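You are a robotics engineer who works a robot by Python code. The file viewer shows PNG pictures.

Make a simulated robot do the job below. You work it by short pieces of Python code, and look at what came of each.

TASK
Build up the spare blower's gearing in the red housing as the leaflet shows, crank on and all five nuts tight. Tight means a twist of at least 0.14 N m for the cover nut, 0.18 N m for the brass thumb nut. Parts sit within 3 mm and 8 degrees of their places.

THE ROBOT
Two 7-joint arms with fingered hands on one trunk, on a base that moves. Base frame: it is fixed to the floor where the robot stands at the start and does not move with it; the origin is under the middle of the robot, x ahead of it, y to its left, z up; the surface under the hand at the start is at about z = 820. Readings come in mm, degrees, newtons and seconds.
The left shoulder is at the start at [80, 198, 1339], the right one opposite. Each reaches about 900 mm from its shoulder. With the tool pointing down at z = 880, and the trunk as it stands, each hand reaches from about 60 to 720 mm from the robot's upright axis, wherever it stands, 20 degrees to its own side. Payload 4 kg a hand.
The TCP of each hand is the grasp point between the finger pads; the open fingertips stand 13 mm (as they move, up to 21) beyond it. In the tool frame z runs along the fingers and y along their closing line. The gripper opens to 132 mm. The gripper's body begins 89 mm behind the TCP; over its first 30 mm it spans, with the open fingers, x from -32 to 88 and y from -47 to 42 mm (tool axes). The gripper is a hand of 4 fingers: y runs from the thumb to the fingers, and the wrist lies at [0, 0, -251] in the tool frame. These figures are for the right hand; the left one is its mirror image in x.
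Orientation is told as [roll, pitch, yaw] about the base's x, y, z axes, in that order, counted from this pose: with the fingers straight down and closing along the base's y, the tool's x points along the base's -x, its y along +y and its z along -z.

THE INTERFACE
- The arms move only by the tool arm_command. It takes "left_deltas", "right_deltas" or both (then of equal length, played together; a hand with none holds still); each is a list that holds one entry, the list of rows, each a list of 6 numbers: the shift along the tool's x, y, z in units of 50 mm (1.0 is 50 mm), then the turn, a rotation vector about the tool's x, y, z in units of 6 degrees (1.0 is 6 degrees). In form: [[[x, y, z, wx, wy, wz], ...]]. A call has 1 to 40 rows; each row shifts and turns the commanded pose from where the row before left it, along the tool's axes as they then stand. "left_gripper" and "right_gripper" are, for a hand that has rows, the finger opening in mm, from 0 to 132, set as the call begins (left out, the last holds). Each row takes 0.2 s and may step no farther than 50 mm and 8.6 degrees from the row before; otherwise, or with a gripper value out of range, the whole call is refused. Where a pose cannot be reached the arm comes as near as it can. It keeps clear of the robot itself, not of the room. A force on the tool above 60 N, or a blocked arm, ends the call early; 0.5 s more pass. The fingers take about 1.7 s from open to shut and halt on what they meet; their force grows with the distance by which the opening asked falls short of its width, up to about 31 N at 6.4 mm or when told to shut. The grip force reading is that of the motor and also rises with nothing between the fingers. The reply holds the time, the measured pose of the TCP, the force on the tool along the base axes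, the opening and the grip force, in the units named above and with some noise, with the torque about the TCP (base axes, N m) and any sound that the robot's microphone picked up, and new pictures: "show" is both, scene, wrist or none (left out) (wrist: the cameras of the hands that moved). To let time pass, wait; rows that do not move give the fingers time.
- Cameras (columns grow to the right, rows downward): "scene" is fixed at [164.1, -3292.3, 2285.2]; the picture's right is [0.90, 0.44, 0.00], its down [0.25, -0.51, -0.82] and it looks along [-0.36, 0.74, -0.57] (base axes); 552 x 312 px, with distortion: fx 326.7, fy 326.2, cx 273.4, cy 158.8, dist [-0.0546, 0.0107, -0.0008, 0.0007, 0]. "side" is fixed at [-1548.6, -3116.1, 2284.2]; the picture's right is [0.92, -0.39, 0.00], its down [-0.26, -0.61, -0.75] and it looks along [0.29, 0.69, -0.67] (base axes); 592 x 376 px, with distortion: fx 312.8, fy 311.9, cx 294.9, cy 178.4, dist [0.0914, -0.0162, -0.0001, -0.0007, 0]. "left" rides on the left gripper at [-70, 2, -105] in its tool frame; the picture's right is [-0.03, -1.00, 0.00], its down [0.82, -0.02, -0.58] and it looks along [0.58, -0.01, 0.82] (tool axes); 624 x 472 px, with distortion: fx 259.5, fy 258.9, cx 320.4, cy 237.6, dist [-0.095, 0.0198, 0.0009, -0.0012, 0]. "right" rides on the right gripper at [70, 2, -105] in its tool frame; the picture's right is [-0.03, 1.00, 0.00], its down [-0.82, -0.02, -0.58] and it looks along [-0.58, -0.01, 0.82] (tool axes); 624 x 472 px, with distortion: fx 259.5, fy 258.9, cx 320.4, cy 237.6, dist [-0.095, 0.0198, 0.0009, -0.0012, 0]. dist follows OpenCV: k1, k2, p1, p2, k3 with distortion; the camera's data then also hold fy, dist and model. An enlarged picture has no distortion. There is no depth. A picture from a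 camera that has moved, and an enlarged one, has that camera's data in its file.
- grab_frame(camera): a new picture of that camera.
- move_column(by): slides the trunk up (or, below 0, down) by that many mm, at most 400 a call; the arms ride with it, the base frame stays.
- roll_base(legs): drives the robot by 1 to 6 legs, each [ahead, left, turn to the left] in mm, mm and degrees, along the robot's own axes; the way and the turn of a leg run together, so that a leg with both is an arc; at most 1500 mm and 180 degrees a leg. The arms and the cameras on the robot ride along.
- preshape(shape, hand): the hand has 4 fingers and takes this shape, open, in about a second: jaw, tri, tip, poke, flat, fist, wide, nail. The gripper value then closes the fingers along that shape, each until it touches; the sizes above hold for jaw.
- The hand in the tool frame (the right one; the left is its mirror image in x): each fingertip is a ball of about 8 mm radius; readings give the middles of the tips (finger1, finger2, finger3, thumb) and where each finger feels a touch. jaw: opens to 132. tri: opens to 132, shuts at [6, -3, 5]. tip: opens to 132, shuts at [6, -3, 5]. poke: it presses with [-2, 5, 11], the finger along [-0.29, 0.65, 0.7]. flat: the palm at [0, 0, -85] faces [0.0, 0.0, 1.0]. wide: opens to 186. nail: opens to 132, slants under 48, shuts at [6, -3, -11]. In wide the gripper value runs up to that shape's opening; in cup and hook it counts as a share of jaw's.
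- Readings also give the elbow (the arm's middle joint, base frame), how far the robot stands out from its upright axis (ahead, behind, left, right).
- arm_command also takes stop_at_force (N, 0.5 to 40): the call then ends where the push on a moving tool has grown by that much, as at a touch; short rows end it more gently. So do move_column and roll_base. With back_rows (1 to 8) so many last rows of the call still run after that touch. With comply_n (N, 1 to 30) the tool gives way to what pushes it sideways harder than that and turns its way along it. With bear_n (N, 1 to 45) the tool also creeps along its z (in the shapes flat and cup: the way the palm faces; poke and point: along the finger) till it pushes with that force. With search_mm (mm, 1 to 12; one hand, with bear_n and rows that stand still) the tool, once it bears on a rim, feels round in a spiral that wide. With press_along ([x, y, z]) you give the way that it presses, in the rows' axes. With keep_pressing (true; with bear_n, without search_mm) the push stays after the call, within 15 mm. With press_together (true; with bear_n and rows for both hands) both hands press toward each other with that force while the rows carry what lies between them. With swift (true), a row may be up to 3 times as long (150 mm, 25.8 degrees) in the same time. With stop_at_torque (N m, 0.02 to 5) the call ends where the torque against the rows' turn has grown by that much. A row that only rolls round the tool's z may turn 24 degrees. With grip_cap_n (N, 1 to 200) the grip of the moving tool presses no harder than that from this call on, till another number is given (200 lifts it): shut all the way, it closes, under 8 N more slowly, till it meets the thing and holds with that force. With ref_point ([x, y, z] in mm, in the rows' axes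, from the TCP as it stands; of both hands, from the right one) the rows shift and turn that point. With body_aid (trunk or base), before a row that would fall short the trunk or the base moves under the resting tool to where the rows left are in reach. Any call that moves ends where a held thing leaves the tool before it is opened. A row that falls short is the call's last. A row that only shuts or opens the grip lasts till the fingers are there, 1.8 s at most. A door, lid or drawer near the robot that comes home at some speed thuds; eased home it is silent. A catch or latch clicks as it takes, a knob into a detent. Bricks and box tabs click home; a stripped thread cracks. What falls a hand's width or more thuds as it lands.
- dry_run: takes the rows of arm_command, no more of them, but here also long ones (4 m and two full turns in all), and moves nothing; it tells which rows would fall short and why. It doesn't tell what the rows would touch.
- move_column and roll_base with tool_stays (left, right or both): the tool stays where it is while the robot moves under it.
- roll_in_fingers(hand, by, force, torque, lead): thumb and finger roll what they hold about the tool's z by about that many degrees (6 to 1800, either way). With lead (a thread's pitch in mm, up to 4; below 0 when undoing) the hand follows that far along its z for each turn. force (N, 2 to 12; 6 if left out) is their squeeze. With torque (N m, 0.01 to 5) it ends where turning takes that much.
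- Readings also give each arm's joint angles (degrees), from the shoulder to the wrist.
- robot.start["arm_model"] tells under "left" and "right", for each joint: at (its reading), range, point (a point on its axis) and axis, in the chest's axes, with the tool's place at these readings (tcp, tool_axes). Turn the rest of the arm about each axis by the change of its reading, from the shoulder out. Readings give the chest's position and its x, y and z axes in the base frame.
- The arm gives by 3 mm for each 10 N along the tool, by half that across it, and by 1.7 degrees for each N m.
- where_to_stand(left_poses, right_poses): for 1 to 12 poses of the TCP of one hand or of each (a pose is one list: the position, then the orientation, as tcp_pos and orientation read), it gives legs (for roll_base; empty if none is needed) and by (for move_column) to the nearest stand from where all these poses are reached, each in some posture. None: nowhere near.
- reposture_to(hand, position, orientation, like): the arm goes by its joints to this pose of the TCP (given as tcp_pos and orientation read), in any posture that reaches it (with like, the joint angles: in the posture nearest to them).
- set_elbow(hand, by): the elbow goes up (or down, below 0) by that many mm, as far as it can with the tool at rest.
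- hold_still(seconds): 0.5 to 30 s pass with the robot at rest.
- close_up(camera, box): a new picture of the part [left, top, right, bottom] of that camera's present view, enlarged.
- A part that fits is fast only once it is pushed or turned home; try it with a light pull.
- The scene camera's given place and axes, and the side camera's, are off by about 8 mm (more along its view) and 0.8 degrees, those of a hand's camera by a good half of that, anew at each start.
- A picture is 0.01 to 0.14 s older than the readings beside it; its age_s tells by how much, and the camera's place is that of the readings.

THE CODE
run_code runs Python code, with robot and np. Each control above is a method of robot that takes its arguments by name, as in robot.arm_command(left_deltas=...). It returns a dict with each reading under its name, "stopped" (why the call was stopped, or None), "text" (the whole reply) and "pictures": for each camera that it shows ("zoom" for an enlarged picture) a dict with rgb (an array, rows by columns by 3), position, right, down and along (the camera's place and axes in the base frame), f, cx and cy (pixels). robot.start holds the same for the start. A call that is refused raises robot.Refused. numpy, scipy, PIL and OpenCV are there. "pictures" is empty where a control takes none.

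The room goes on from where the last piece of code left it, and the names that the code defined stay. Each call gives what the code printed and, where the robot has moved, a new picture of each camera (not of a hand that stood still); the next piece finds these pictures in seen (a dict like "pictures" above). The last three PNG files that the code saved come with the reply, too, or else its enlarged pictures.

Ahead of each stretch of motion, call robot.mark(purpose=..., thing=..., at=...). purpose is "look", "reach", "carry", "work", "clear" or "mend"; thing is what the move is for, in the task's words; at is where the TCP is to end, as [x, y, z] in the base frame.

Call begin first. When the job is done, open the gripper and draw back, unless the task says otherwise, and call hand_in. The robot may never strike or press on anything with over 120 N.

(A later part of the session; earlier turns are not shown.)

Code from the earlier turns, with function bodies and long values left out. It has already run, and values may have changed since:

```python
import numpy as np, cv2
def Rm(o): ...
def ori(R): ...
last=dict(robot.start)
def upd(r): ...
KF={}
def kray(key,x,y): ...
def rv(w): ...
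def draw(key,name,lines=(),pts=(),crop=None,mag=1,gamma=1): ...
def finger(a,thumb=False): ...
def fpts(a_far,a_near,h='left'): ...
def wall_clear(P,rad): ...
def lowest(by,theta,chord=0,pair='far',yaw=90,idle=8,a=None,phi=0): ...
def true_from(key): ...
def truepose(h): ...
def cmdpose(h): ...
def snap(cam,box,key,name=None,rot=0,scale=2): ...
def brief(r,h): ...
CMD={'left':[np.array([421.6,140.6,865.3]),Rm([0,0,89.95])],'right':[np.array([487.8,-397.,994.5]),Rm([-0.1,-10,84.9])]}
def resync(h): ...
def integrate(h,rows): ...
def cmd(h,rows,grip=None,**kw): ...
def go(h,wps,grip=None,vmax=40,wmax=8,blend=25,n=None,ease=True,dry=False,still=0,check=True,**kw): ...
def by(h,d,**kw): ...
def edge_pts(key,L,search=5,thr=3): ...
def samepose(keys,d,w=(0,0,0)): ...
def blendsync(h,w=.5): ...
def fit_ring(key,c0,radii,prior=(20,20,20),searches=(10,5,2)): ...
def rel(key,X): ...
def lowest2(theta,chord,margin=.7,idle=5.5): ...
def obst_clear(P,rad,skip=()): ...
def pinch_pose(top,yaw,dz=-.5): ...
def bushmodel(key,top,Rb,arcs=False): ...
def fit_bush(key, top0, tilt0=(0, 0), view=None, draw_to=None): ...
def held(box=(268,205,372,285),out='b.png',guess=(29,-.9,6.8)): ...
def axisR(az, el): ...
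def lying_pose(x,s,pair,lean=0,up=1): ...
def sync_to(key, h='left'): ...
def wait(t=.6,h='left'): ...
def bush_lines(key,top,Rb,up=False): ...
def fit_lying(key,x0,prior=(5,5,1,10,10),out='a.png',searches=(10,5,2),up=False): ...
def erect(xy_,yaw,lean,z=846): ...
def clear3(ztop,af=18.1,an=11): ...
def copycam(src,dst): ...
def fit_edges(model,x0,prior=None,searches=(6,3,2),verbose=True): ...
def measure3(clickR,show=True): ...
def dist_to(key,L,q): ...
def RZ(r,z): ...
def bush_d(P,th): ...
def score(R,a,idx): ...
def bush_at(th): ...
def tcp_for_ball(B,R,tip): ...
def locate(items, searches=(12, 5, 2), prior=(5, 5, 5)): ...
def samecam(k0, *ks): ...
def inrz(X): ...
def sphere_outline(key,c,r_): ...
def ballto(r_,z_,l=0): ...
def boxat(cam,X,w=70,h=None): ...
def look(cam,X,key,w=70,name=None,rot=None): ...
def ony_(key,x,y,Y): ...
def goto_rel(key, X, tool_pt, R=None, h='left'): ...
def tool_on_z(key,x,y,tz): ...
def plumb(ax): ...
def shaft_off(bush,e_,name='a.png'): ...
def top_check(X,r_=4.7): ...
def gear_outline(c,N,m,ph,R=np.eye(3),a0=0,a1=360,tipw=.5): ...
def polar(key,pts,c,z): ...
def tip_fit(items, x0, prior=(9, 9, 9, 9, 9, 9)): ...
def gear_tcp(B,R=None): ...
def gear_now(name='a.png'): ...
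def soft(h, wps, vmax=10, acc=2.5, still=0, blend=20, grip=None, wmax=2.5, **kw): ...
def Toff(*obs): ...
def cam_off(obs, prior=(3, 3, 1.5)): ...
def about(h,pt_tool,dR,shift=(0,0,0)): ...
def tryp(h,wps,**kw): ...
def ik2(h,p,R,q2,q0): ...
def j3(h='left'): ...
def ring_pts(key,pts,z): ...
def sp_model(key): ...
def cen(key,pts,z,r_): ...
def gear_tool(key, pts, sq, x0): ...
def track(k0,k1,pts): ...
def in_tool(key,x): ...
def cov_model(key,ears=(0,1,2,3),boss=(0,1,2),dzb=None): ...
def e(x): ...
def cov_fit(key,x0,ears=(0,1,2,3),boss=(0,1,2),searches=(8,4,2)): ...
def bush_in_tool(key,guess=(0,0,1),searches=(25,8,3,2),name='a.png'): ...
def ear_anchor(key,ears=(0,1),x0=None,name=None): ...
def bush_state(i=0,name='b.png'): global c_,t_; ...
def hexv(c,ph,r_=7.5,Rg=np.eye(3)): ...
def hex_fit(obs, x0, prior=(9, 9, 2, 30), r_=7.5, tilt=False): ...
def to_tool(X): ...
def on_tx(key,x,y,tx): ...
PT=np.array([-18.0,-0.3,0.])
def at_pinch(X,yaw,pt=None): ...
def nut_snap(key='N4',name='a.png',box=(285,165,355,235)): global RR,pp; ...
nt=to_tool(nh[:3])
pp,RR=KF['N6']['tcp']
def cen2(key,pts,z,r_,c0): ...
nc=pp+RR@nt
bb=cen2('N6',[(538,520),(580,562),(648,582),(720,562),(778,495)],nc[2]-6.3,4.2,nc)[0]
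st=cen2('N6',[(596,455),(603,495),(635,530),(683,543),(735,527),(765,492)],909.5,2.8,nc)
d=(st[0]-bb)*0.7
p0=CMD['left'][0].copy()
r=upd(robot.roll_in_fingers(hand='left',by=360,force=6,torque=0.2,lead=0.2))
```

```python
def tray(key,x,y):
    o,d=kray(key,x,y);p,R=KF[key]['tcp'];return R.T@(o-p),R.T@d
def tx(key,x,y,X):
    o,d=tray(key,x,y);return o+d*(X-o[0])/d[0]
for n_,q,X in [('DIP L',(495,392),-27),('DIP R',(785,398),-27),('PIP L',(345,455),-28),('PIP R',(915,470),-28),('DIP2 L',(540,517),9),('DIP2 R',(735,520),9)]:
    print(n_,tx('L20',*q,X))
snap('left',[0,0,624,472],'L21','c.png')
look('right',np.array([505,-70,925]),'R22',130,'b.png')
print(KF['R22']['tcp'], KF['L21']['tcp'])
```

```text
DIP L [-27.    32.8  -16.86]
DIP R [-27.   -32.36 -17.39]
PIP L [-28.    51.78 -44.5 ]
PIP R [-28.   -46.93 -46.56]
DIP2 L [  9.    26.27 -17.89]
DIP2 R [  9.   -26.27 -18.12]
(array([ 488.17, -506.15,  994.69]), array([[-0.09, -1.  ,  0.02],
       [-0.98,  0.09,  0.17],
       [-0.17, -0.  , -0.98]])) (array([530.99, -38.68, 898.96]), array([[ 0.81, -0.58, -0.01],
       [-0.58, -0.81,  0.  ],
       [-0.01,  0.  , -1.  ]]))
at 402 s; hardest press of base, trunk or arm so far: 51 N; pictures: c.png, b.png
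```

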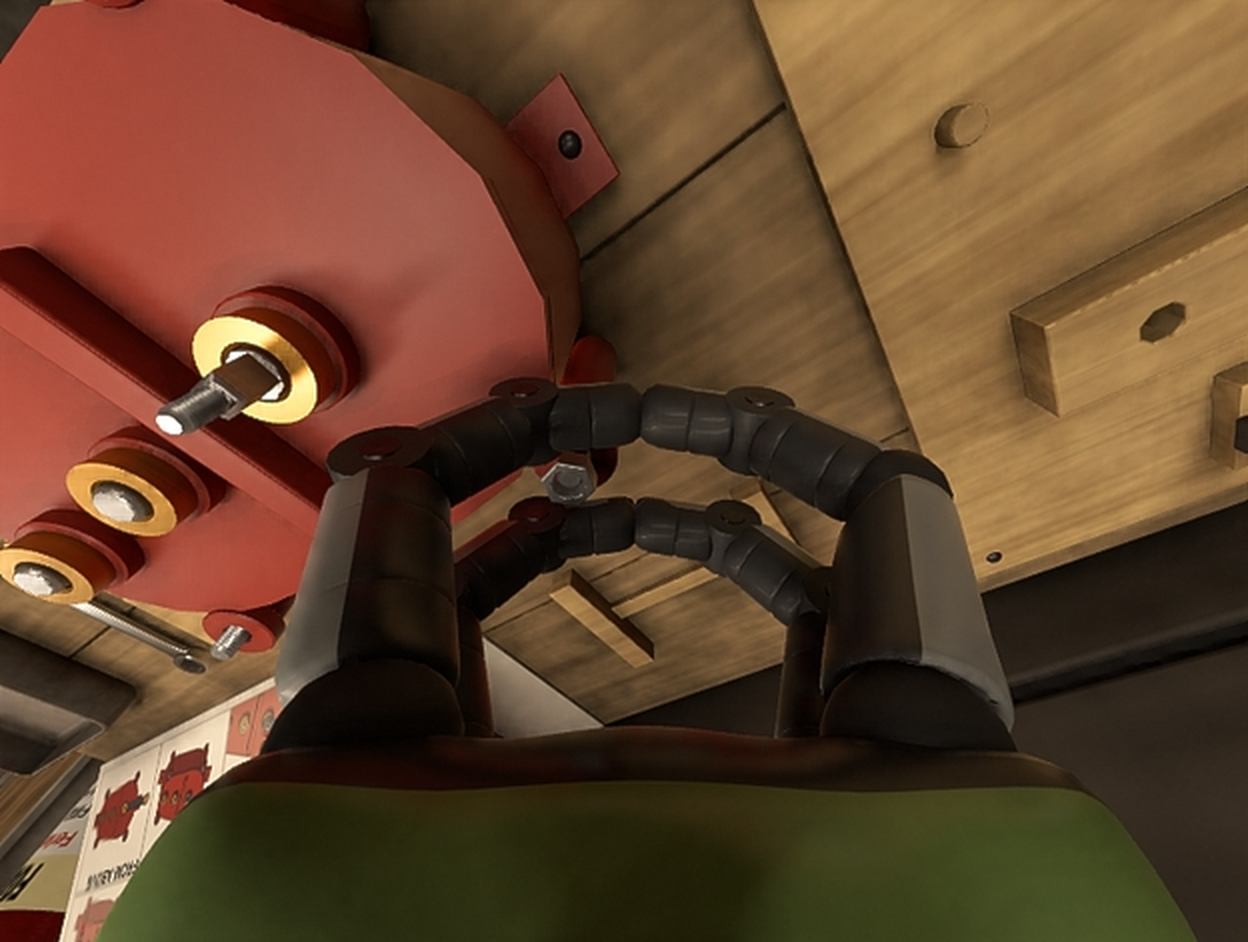

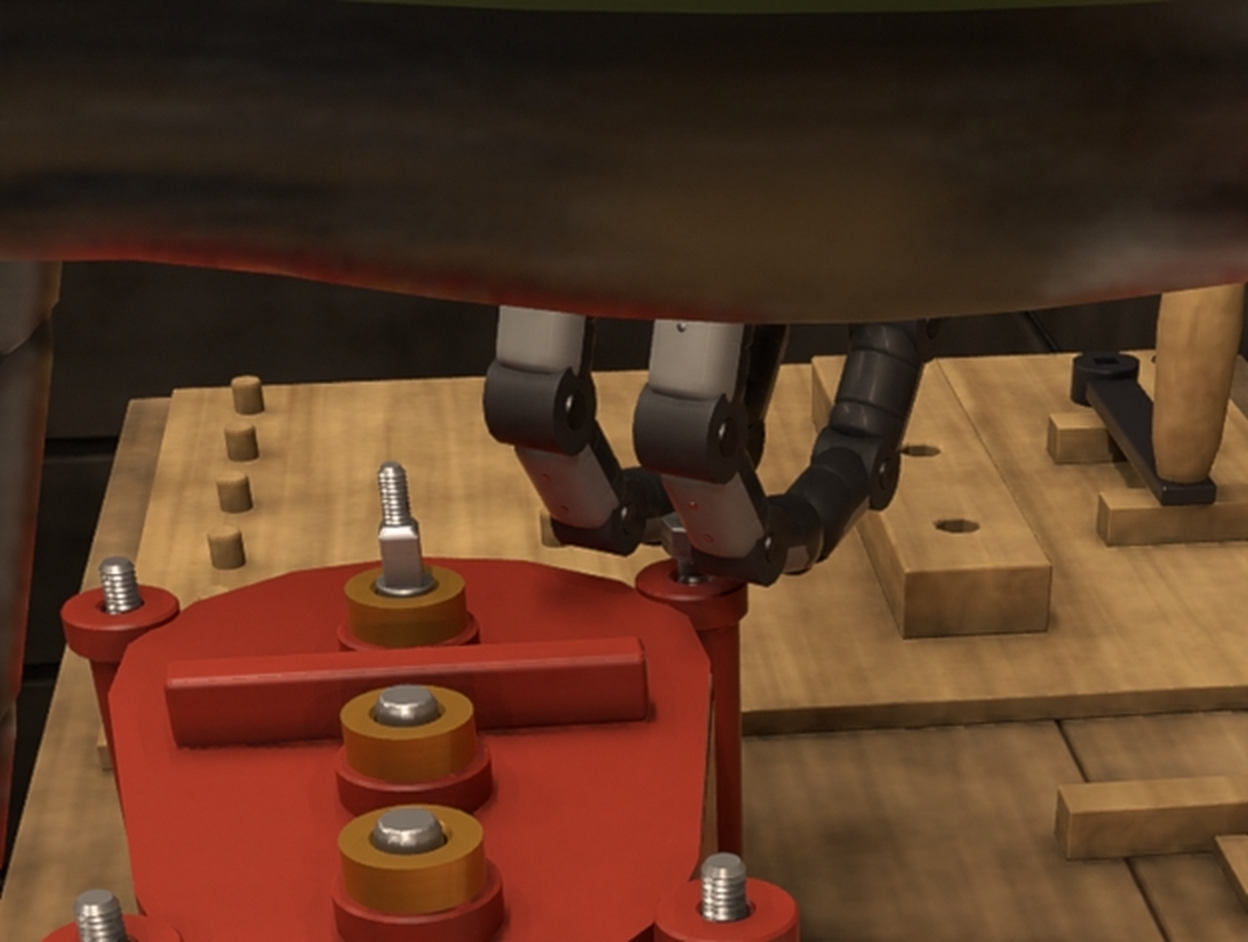

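```python
x=hex_fit([('N21',[(283,716),(407,733),(453,821),(378,897),(258,878),(212,788)],0)],[521.8,-55.9,911.5,10],prior=(9,9,1,40))
draw('N21','a.png',lines=[hexv(x[:3],x[3])])
STUD=dict(NL=np.array([394.2,-55.7]),FL=np.array([521.8,-55.9]),NR=np.array([404.3,-216.1]),FR=np.array([511.7,-216.2]))
def finger_cloud(x0,s,yb,ydip,ypip):
    J=[(yb,-11,8),(ydip,-17.3,9.5),(ypip,-45.5,11),(36,-95,12)];P=[]
    for (a,b) in zip(J[:-1],J[1:]):
        for t in np.linspace(0,1,9):
            y,z,r_=np.array(a)*(1-t)+np.array(b)*t
            P.append((x0,s*y,z,r_))
    for y,z,r_ in J[1:3]:
        for dx in(-3,3): P.append((x0+dx,s*y,z,r_))
    P.append((x0,s*(yb-1),-5,3.2))
    return P
def hand_cloud(op=None):
    if op is None: A=(12,32.5,50);B=(5.5,26.3,47)
    else: A=B=(op/2+8,op/2+28,op/2+45)
    return np.array(finger_cloud(-18,1,*A)+finger_cloud(-18,-1,*A)+finger_cloud(18,1,*B)+finger_cloud(18,-1,*B))
def d_cyl(P,c,r_,top):
    a=np.linalg.norm(P[:,:2]-c,axis=1)-r_;b=P[:,2]-top
    return np.where((a>0)&(b>0),np.hypot(a,b),np.maximum(a,b))
def d_box(P,lo,hi):
    q=np.maximum(np.array(lo)-P,P-np.array(hi));return np.linalg.norm(np.maximum(q,0),axis=1)+np.minimum(q.max(1),0)
BOSS=[(458.2,-92.6),(458.2,-157.7),(458.4,-210.2)]
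def clear_(p,R,C,skip=None):
    P=p+C[:,:3]@R.T;D=[]
    for b in BOSS: D+=[d_cyl(P,b,15,906.6),d_cyl(P,b,13,914.5),d_cyl(P,b,6,918)]
    D+=[d_cyl(P,BOSS[0],5.7,926),d_cyl(P,BOSS[0],3,937),d_box(P,(409,-132,890),(507,-119,911.5))]
    for k,s in STUD.items():
        if k!=skip: D+=[d_cyl(P,s,7.5,909.5)]
    return (np.min(D,0)-C[:,3]).min()
for k,s in STUD.items():
    print(k,' '.join('%d:%.0f/%.0f'%(y,clear_(*at_pinch([*s,898],y),hand_cloud(),k),clear_(*at_pinch([*s,898],y),hand_cloud(20),k)) for y in range(-60,316,15)))
```

```text
hex [522.15 -55.43 911.38 -15.98] rms 2.3
NL -60:37/37 -45:43/43 -30:35/33 -15:28/25 0:22/18 15:20/15 30:23/19 45:14/7 60:11/2 75:10/7 90:5/-2 105:2/-3 120:5/2 135:9/8 150:11/2 165:11/7 180:5/3 195:2/-3 210:4/-2 225:13/8 240:11/6 255:13/10 270:23/19 285:29/28 300:37/37 315:43/43
FL -60:11/6 -45:13/9 -30:4/-2 -15:2/-3 0:4/2 15:10/7 30:11/2 45:9/7 60:4/2 75:2/-4 90:4/-3 105:9/6 120:10/1 135:13/7 150:22/18 165:19/15 180:21/18 195:28/24 210:34/33 225:43/43 240:37/37 255:29/27 270:23/19 285:13/10 300:11/6 315:13/9
NR -60:3/-0 -45:10/9 -30:18/17 -15:26/23 0:32/31 15:31/32 30:25/26 45:16/17 60:9/7 75:2/-1 90:-1/-6 105:-1/-5 120:3/-6 135:-6/-11 150:-9/-11 165:-9/-6 180:-4/-1 195:-4/-2 210:-9/-8 225:-9/-11 240:-5/-10 255:2/-4 270:-1/-6 285:-1/-6 300:3/-0 315:10/9
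FR -60:-5/-10 -45:-9/-11 -30:-9/-8 -15:-5/-3 0:-5/-1 15:-9/-7 30:-9/-12 45:-7/-12 60:2/-7 75:-2/-7 90:-2/-7 105:1/-2 120:8/7 135:16/16 150:24/26 165:30/31 180:31/31 195:25/23 210:17/17 225:9/8 240:3/-1 255:-1/-6 270:-2/-7 285:2/-4 300:-5/-10 315:-9/-11
at 402 s; hardest press of base, trunk or arm so far: 51 N; pictures: a.png
```

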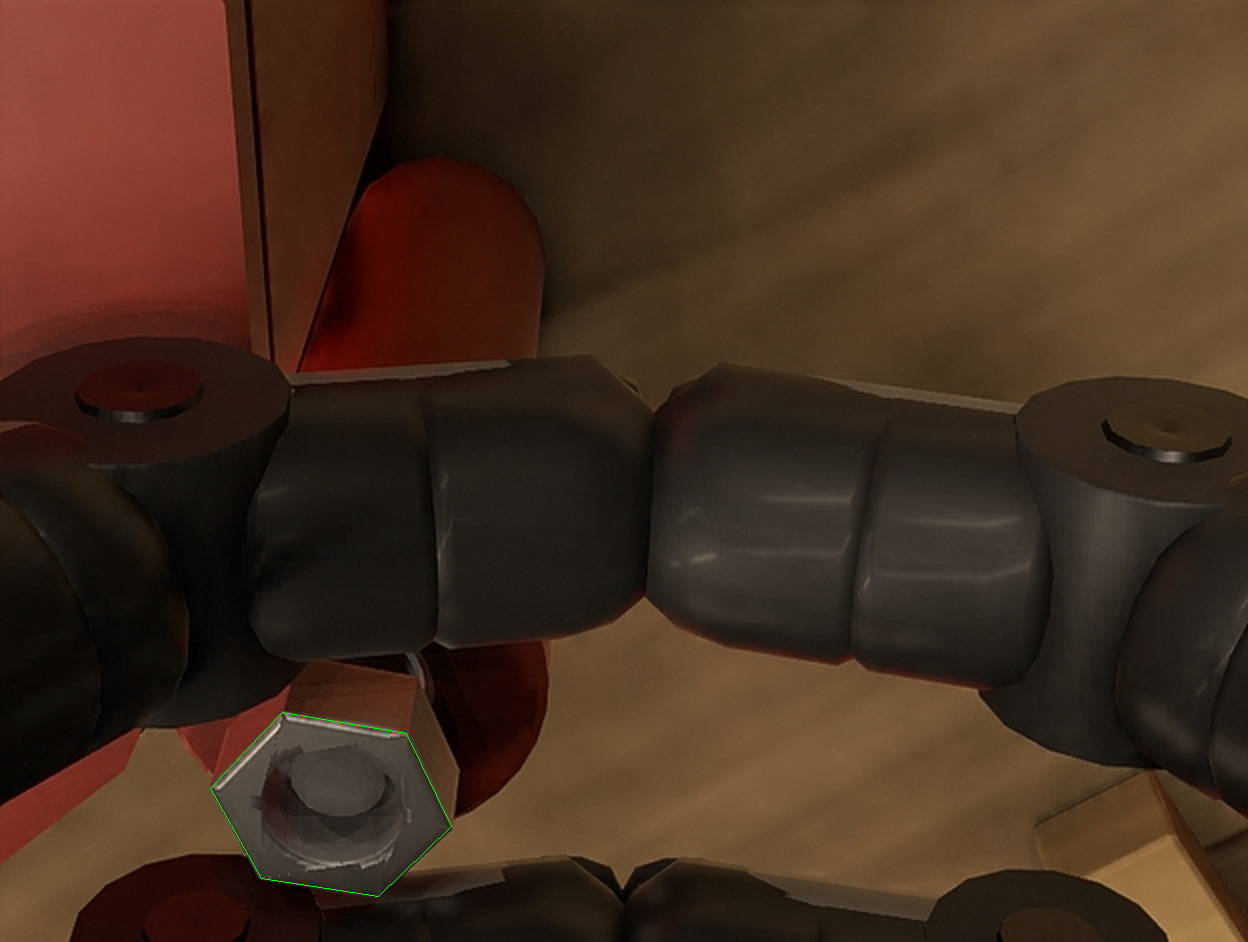

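```python
snap('right',[0,0,624,472],'R23','a.png',0)
print([k for k in KF.keys()][-80:])
```

```text
['D3', 'D2', 'D1', 'DS', 'S1', 'S2', 'S3', 'Lk', 'Le', 'Lv', 'S4', 'S5', 'G1', 'G2', 'S6', 'H1', 'H2', 'G3', 'M1', 'M2', 'K1', 'BG', 'BG2', 'K2', 'K3', 'K4', 'K5', 'P1', 'P2', 'P3', 'P4', 'R5', 'P5', 'P6', 'P7', 'B1', 'B2', 'B3', 'B4', 'B5', 'B6', 'B7', 'B8', 'R6', 'B9', 'B10', 'CV1', 'CV2', 'B11', 'CV3', 'CV4', 'CV5', 'CV6', 'CV7', 'E0', 'E1', 'CV8', 'U1', 'U2', 'U3', 'U4', 'U5', 'U6', 'CR1', 'CR2', 'N0', 'N1', 'N2', 'N3', 'N4', 'N5', 'N6', 'N7', 'N20', 'R20', 'N21', 'R21', 'L21', 'R22', 'R23']
at 402 s; hardest press of base, trunk or arm so far: 51 N; pictures: a.png
```

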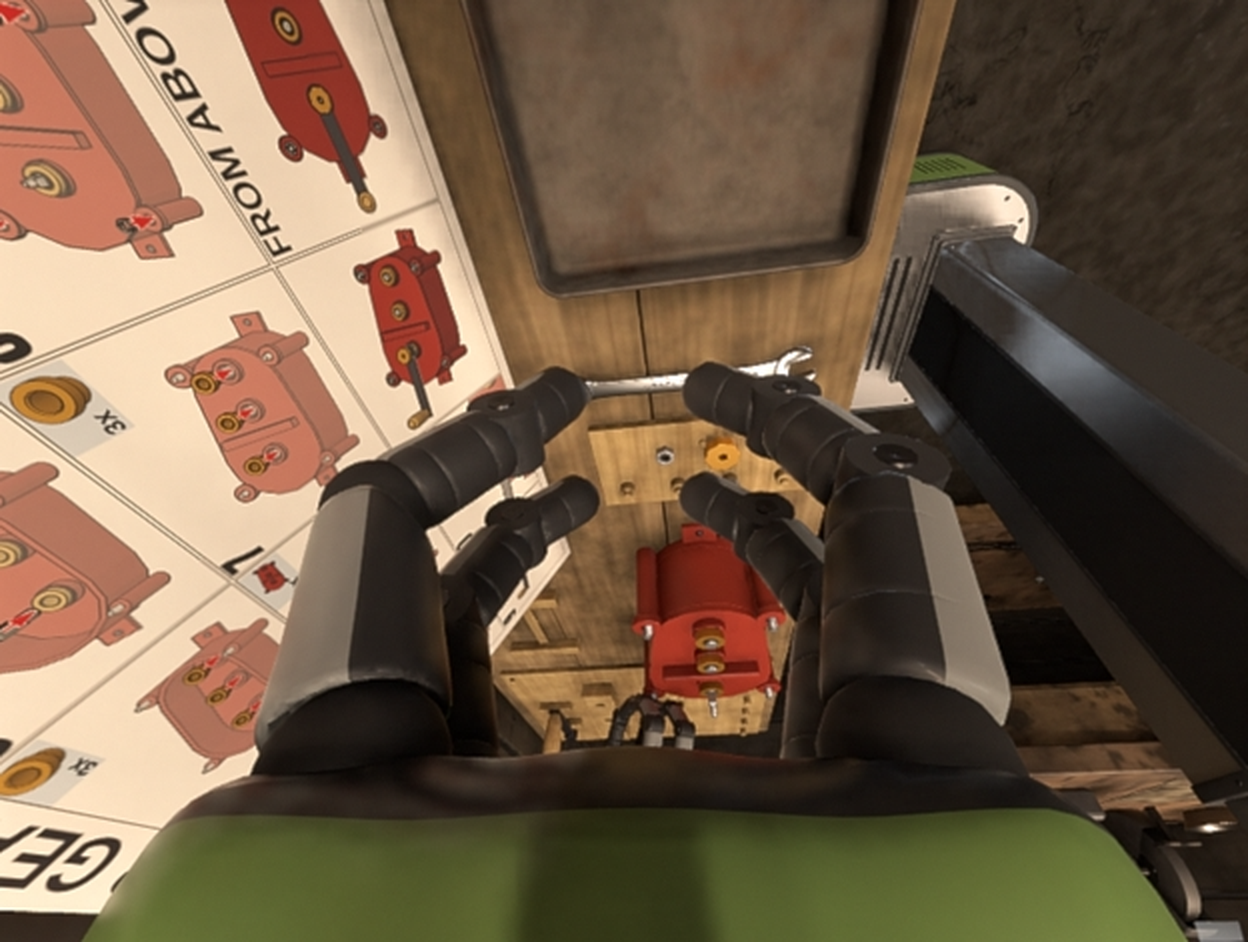

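```python
for n_,q,X in [('DIP L',(500,403),27),('DIP R',(790,388),27),('PIP R',(897,457),28),('DIP2 L',(512,511),-9),('DIP2 R',(768,509),-9),('tip',(560,395),18),('tip',(712,390),18)]:
    print(n_,tx('R23',*q,X))
def finger_tip(x0,s,yb):
    J=[(yb,5,8),(yb+11,-12.5,9.5),(yb+30*.8+6,-42,11),(36,-95,12)];P=[]
    for (a,b) in zip(J[:-1],J[1:]):
        for t in np.linspace(0,1,9):
            y,z,r_=np.array(a)*(1-t)+np.array(b)*t
            P.append((x0,s*y,z,r_))
    for y,z,r_ in J[1:3]:
        for dx in(-3,3): P.append((x0+dx,s*y,z,r_))
    return P
def tip_cloud(op=None):
    a,b=(12,5.5) if op is None else (op/2+8,op/2+8)
    return np.array(finger_tip(-18,1,a)+finger_tip(-18,-1,a)+finger_tip(18,1,b)+finger_tip(18,-1,b))
for k,s in STUD.items():
    print(k,' '.join('%d:%.0f/%.0f'%(y,clear_(*at_pinch([*s,914.5],y),tip_cloud(),k),clear_(*at_pinch([*s,914.5],y),tip_cloud(18),k)) for y in range(-60,316,15)))
```

```text
DIP L [ 27.   -29.39 -16.11]
DIP R [ 27.    36.72 -12.47]
PIP R [ 28.    46.35 -43.82]
DIP2 L [ -9.   -34.7  -10.43]
DIP2 R [ -9.    36.58 -12.17]
tip [ 18.   -20.08   6.77]
tip [18.   22.07  7.25]
NL -60:42/41 -45:46/45 -30:41/39 -15:37/34 0:35/31 15:34/30 30:31/29 45:25/22 60:24/15 75:19/15 90:19/12 105:16/9 120:14/9 135:14/13 150:15/15 165:14/13 180:13/9 195:16/9 210:21/11 225:25/21 240:24/20 255:25/21 270:31/29 285:36/34 300:42/41 315:46/45
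FL -60:24/20 -45:25/21 -30:21/12 -15:16/9 0:13/9 15:13/12 30:15/15 45:13/12 60:13/9 75:15/8 90:19/11 105:18/14 120:23/14 135:25/21 150:31/28 165:33/29 180:35/30 195:37/33 210:41/39 225:46/45 240:41/40 255:36/34 270:31/29 285:25/22 300:24/20 315:25/21
NR -60:14/11 -45:17/15 -30:22/21 -15:28/28 0:32/32 15:31/32 30:27/27 45:21/20 60:17/14 75:14/10 90:13/9 105:13/9 120:14/8 135:9/-1 150:1/-7 165:-3/-7 180:-4/-1 195:-4/-2 210:-3/-7 225:2/-7 240:9/0 255:13/9 270:12/9 285:12/9 300:14/11 315:17/15
FR -60:9/0 -45:2/-7 -30:-3/-8 -15:-4/-3 0:-4/-2 15:-4/-7 30:1/-8 45:8/-1 60:13/7 75:12/8 90:12/8 105:13/9 120:16/14 135:20/20 150:26/26 165:30/31 180:31/31 195:27/27 210:21/21 225:17/15 240:13/10 255:12/8 270:12/8 285:13/9 300:9/0 315:2/-7
at 402 s; hardest press of base, trunk or arm so far: 51 N; pictures: none, as the robot has not moved
```

```python
robot.mark(purpose='mend',thing='cover nut (far left stud)',at=[517.6,-38.4,925])
p0=CMD['left'][0].copy();S=np.r_[522.0,-55.7]
wp=[(p0+[0,0,22],None),at_pinch([*S,945],200),at_pinch([*S,958],284)]
print(tryp('left',wp,vmax=20))
go('left',wp,vmax=16,wmax=8.4,blend=8)
r=upd(robot.preshape(shape='tip',hand='left'));brief(r,'left')
go('left',[at_pinch([*S,958],284)],grip=20,n=1,still=5) if False else None
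go('left',[at_pinch([*S,946],284)],grip=20,n=8,still=2)
nut_snap('N22','a.png',box=(250,130,390,250))
look('right',np.array([521.8,-55.9,915]),'R24',60,'b.png')
```

```text
(21, 'every row is in reach')
t 406.4 stop: None | left [518.2, -37.6, 957.7] [0.0, -0.3, -76.2] F [-0.2, 0.0, -0.6] T [0.04, -0.01, -0.01] w 0.0 gf 5.6
   > hardest press of base, trunk or arm so far: 51 N
   > stops so far: 4
   cmd [517.94 -38.16 958.  ] [  0.   0. -76.] cam [517.14 -40.1  957.72] tips [[-18.0, 4.9, -10.2], [17.8, 6.2, -11.2], [18.2, -4.9, -11.3], [-17.3, -6.0, -10.9]]
t 407.3 stop: None | left [518.3, -37.7, 957.7] [0.0, -0.3, -76.4] F [0.1, 0.5, 0.1] T [-0.02, -0.01, -0.03] w 124.1 gf 0.0
   > hardest press of base, trunk or arm so far: 51 N
   > stops so far: 4
t 411.7 stop: None | left [519.3, -39.2, 946.3] [0.0, -0.3, -76.4] F [0.0, 0.2, 0.2] T [-0.02, 0.0, 0.01] w 19.1 gf 0.1
   > left_mean force: [0.42, -0.25, -0.03]
   > right_mean force: [0.1, 0.0, 0.33]
   > hardest press of base, trunk or arm so far: 51 N
   > stops so far: 4
   cmd [517.94 -38.16 946.  ] [  0.   0. -76.] cam [519.28 -39.66 945.43] tips [[-18.1, 16.1, 4.5], [17.3, 18.2, 5.0], [17.8, -18.3, 4.8], [-18.2, -17.5, 6.2]]
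at 412 s; hardest press of base, trunk or arm so far: 51 N; pictures: scene, left, side, a.png, b.png
```

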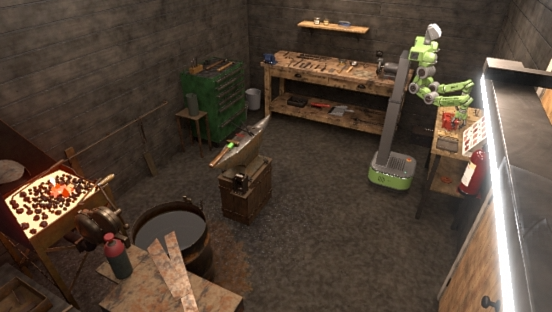

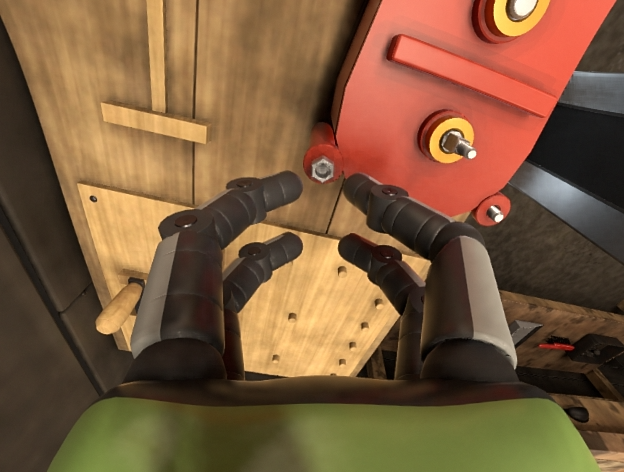

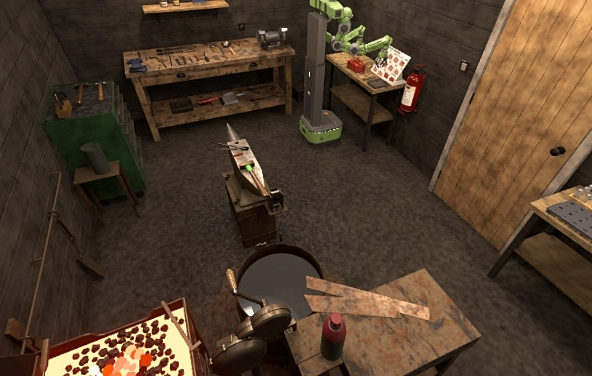

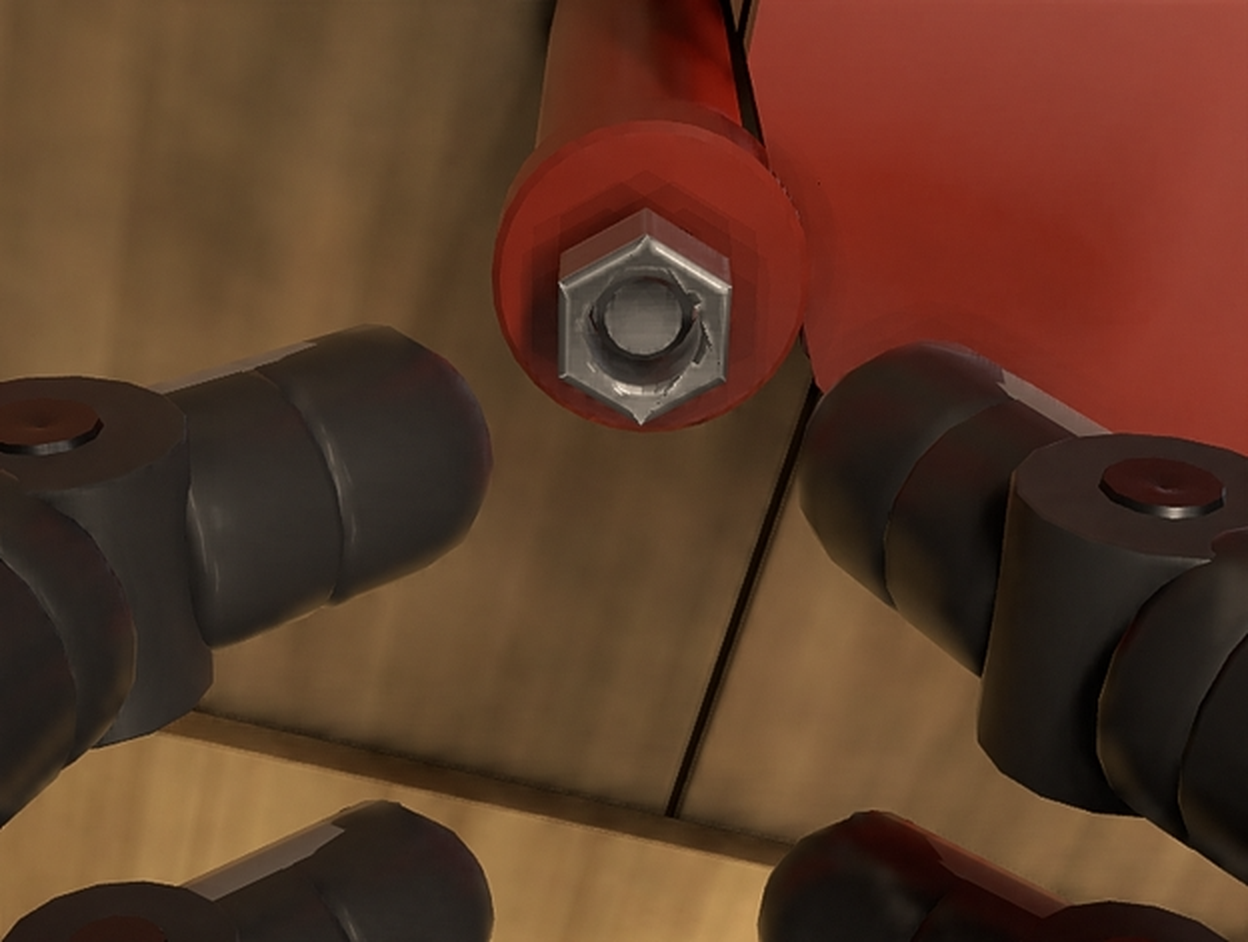

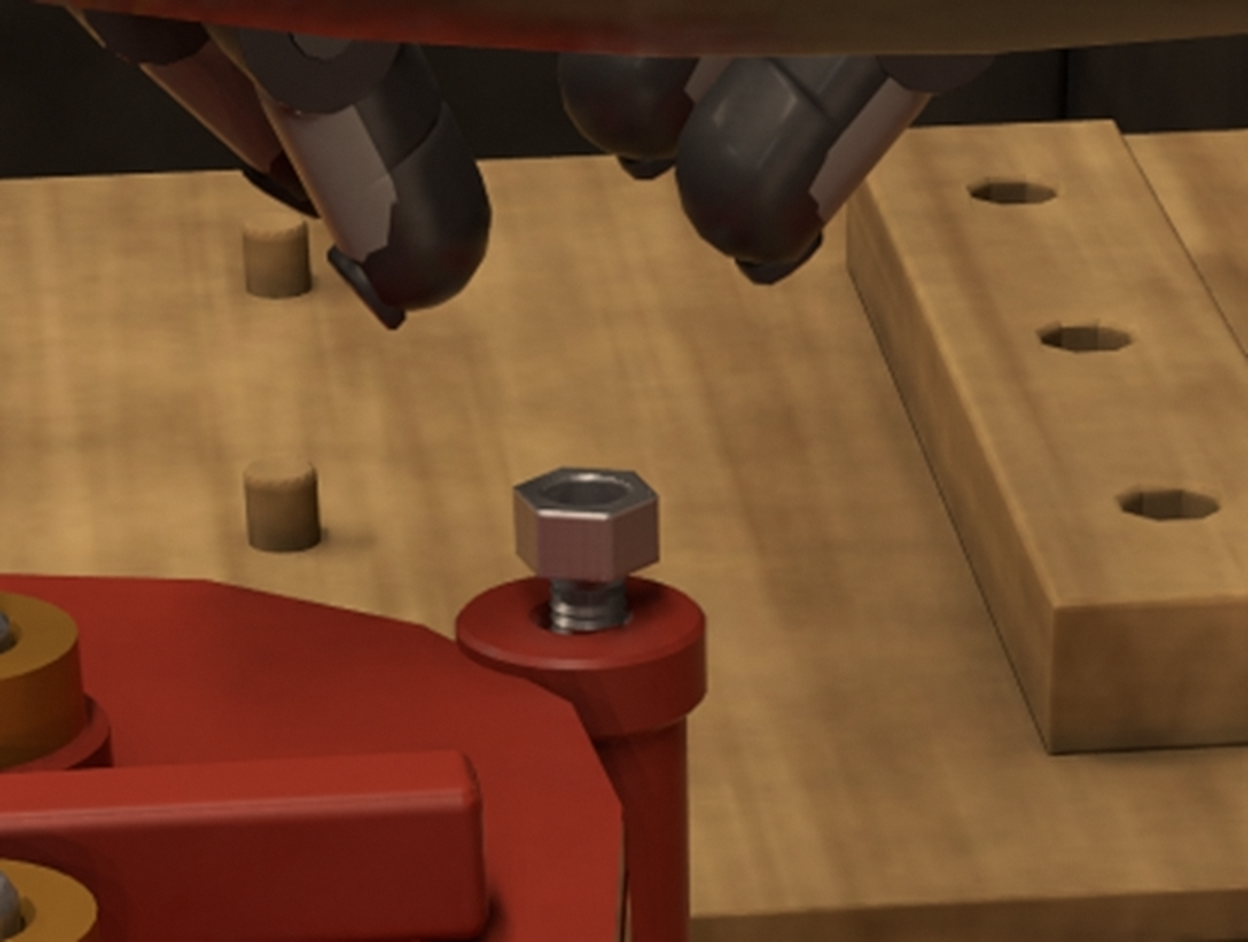

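```python
x=hex_fit([('N22',[(648,234),(731,286),(727,382),(641,424),(558,377),(561,283)],0)],[521.8,-55.9,911.5,-16],prior=(9,9,1,40))
print(to_tool(x[:3]))
tgt=goto_rel('N22',[x[0],x[1],915.6],PT);print(tgt,CMD['left'][0])
t2=CMD['left'][0]+(tgt-CMD['left'][0])*np.array([.7,.7,1])
robot.mark(purpose='reach',thing='cover nut (far left stud)',at=list(map(float,t2)))
go('left',[(t2+[0,0,8],None),(t2,None)],vmax=5,blend=4,still=2,stop_at_force=3)
nut_snap('N23','a.png',box=(270,150,370,230))
look('right',np.array([521.8,-55.9,905]),'R25',40,'b.png')
```

```text
hex [522.33 -54.97 911.32 -16.64] rms 0.8
[-15.37  -0.75  34.22]
[516.93 -35.94 916.17] [517.94 -38.16 946.  ]
t 413.9 stop: None | left [516.7, -37.4, 918.1] [0.0, -0.3, -76.4] F [-0.6, -0.2, 0.0] T [0.02, -0.01, 0.0] w 19.1 gf 0.1
   > left_mean force: [0.11, 0.11, 0.11]
   > right_mean force: [0.1, -0.37, 0.09]
   > hardest press of base, trunk or arm so far: 51 N
   > stops so far: 4
   cmd [517.23 -36.6  916.17] [  0.   0. -76.] cam [516.3  -37.74 916.21] tips [[-18.1, 16.1, 4.5], [17.3, 18.2, 5.0], [17.8, -18.3, 4.8], [-18.2, -17.5, 6.2]]
at 414 s; hardest press of base, trunk or arm so far: 51 N; pictures: scene, left, side, a.png, b.png
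```

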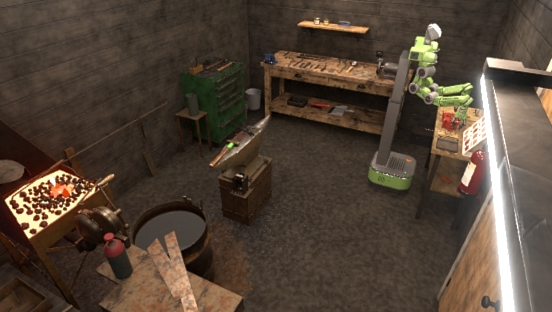

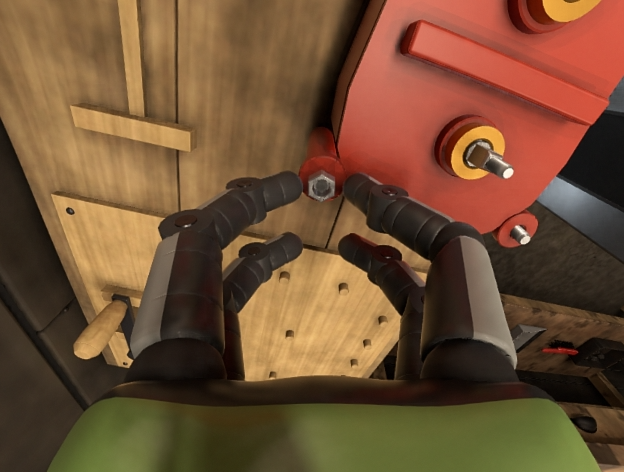

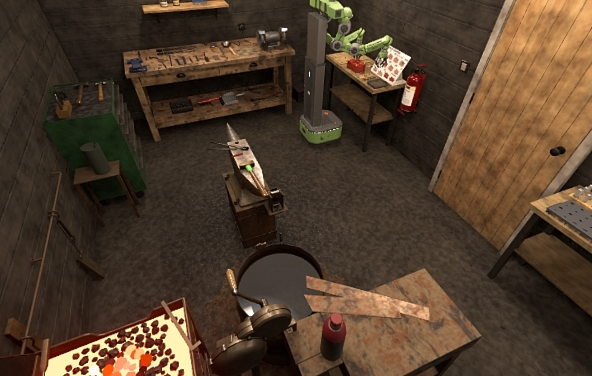

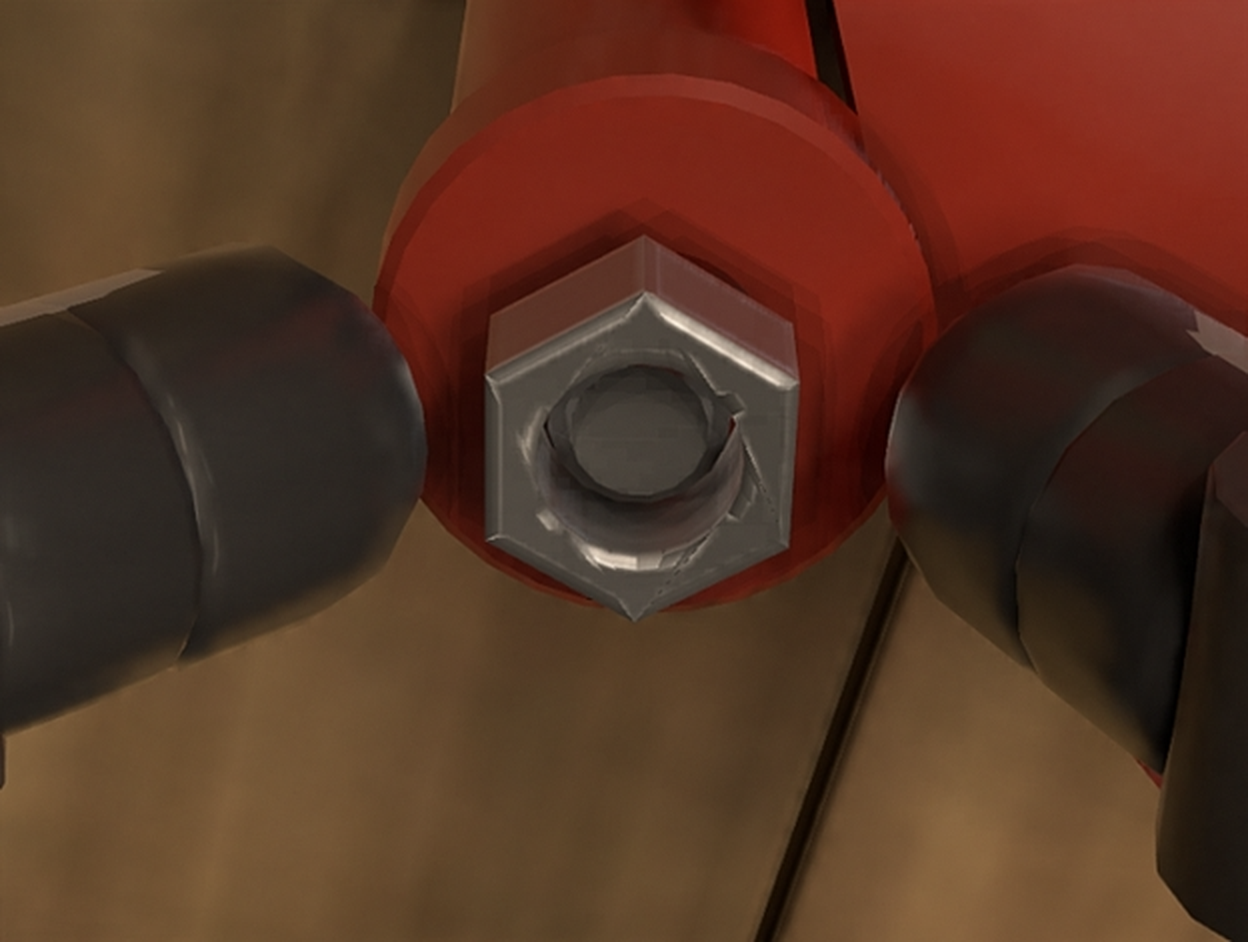

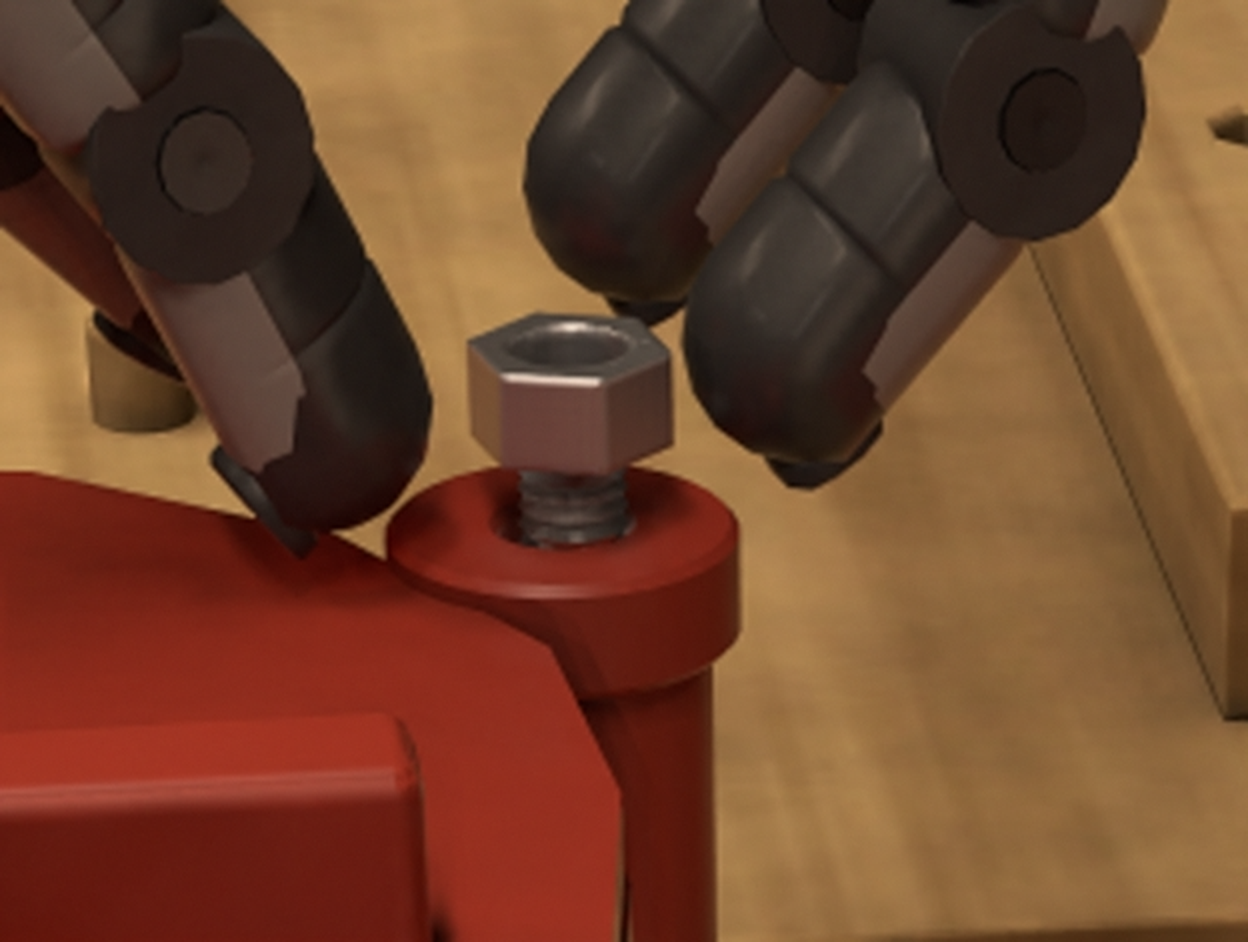

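```python
x=hex_fit([('N23',[(646,293),(799,383),(792,545),(634,622),(485,539),(486,376)],0)],[521.8,-55.9,911.5,-16],prior=(9,9,1,40));print(to_tool(x[:3]))
AX=np.array([-18.,-0.2,0])
def yaw_now(h='left'):
    j=last[h+'_joint angles'];y=ori(CMD[h][1])[2];return y
def tz(r,h='left'):
    # torque about the pinch axis (base z; positive resists a clockwise turn)
    F=np.array(r[h+'_wrist_force']);Tq=np.array(r[h+'_ft_torque']);d=CMD[h][1]@AX
    return (Tq-np.cross(d/1000,F))[2]
def turn(deg,dz=0,step=8.4,grip=None,still=0,pre=0,h='left',**kw):
    n=int(np.ceil(abs(deg)/step));v=np.ones(n)
    if n>=6: v=np.r_[.5,np.ones(n-1),.5]
    v/=v.sum()
    rows=[[0.]*6]*pre+[[0,0,float(dz*a/50),0,0,float(deg*a/6)] for a in v]+[[0.]*6]*still
    a={h+'_deltas':[rows]}
    if grip is not None: a[h+'_gripper']=float(grip)
    p0,R0=CMD[h];c=p0+R0@AX
    r=upd(robot.arm_command(**a,ref_point=[float(q) for q in AX],**kw));brief(r,h)
    if r['stopped'] or 'out of reach' in r['text']:
        yw=r[h+'_orientation'][2];Rn=Rm([0,0,yw]);done=((ori(R0)[2]-yw)*np.sign(deg))%360
        if done>abs(deg)+10: done-=360
        c=c-[0,0,dz*done/abs(deg)];print('   turned',done)
    else: Rn=R0@rv([0,0,deg]);c=c-[0,0,dz]
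    CMD[h]=[c-Rn@AX,Rn];tp=truepose(h)
    print('   axis cmd',c,'true',tp[0]+tp[1]@AX,'yaw',ori(Rn)[2],'tz %.3f'%tz(r),'tips',r[h+'_fingertips'],r.get(h+'_touch'));return r
robot.mark(purpose='work',thing='cover nut (far left stud)',at=list(map(float,CMD['left'][0])))
r=cmd('left',[[0,0,0.01,0,0,0]]+[[0.]*6]*4,grip=0,grip_cap_n=8);print(r.get('left_touch'))
r=turn(120,0.4,stop_at_torque=0.12)
nut_snap('N24','a.png',box=(270,150,370,230))
look('right',np.array([521.8,-55.9,905]),'R26',40,'b.png')
```

```text
hex [520.84 -55.   911.42 -16.65] rms 1.2
[-17.81   0.32   4.92]
t 415.5 stop: None | left [517.0, -37.4, 918.1] [0.0, -0.3, -76.4] F [1.3, 0.7, 0.3] T [0.05, 0.03, 0.0] w 6.2 gf 7.5
   > left_mean force: [0.33, -0.13, -0.14]
   > left_touch: [[-17.4, 7.3, 4.6], -, -, [-18.8, -5.7, 5.2]]
   > right_mean force: [0.22, 0.26, -0.03]
   > hardest press of base, trunk or arm so far: 51 N
   > stops so far: 4
   cmd [517.23 -36.6  915.67] [  0.   0. -76.] cam [516.59 -37.81 916.14] tips [[-17.8, 12.6, 5.3], [17.7, 5.8, 3.5], [17.9, -5.6, 4.1], [-18.2, -11.8, 5.5]]
[[-17.4, 7.3, 4.6], None, None, [-18.8, -5.7, 5.2]]
t 419.1 stop: None | left [539.9, -60.0, 914.9] [-0.2, -0.1, 163.8] F [0.9, -1.4, -0.6] T [0.02, 0.01, 0.03] w 6.2 gf 7.7
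   > left_touch: [[-18.9, 6.4, 4.9], -, -, [-18.0, -6.2, 5.3]]
   > hardest press of base, trunk or arm so far: 51 N
   > stops so far: 4
   axis cmd [521.39 -54.12 915.27] true [521.08 -53.83 915.7 ] yaw 164.0 tz 0.010 tips [[-17.8, 12.6, 5.3], [17.7, 5.8, 3.5], [17.9, -5.6, 4.1], [-18.2, -11.8, 5.5]] [[-18.9, 6.4, 4.9], None, None, [-18.0, -6.2, 5.3]]
at 419 s; hardest press of base, trunk or arm so far: 51 N; pictures: scene, left, side, a.png, b.png
```

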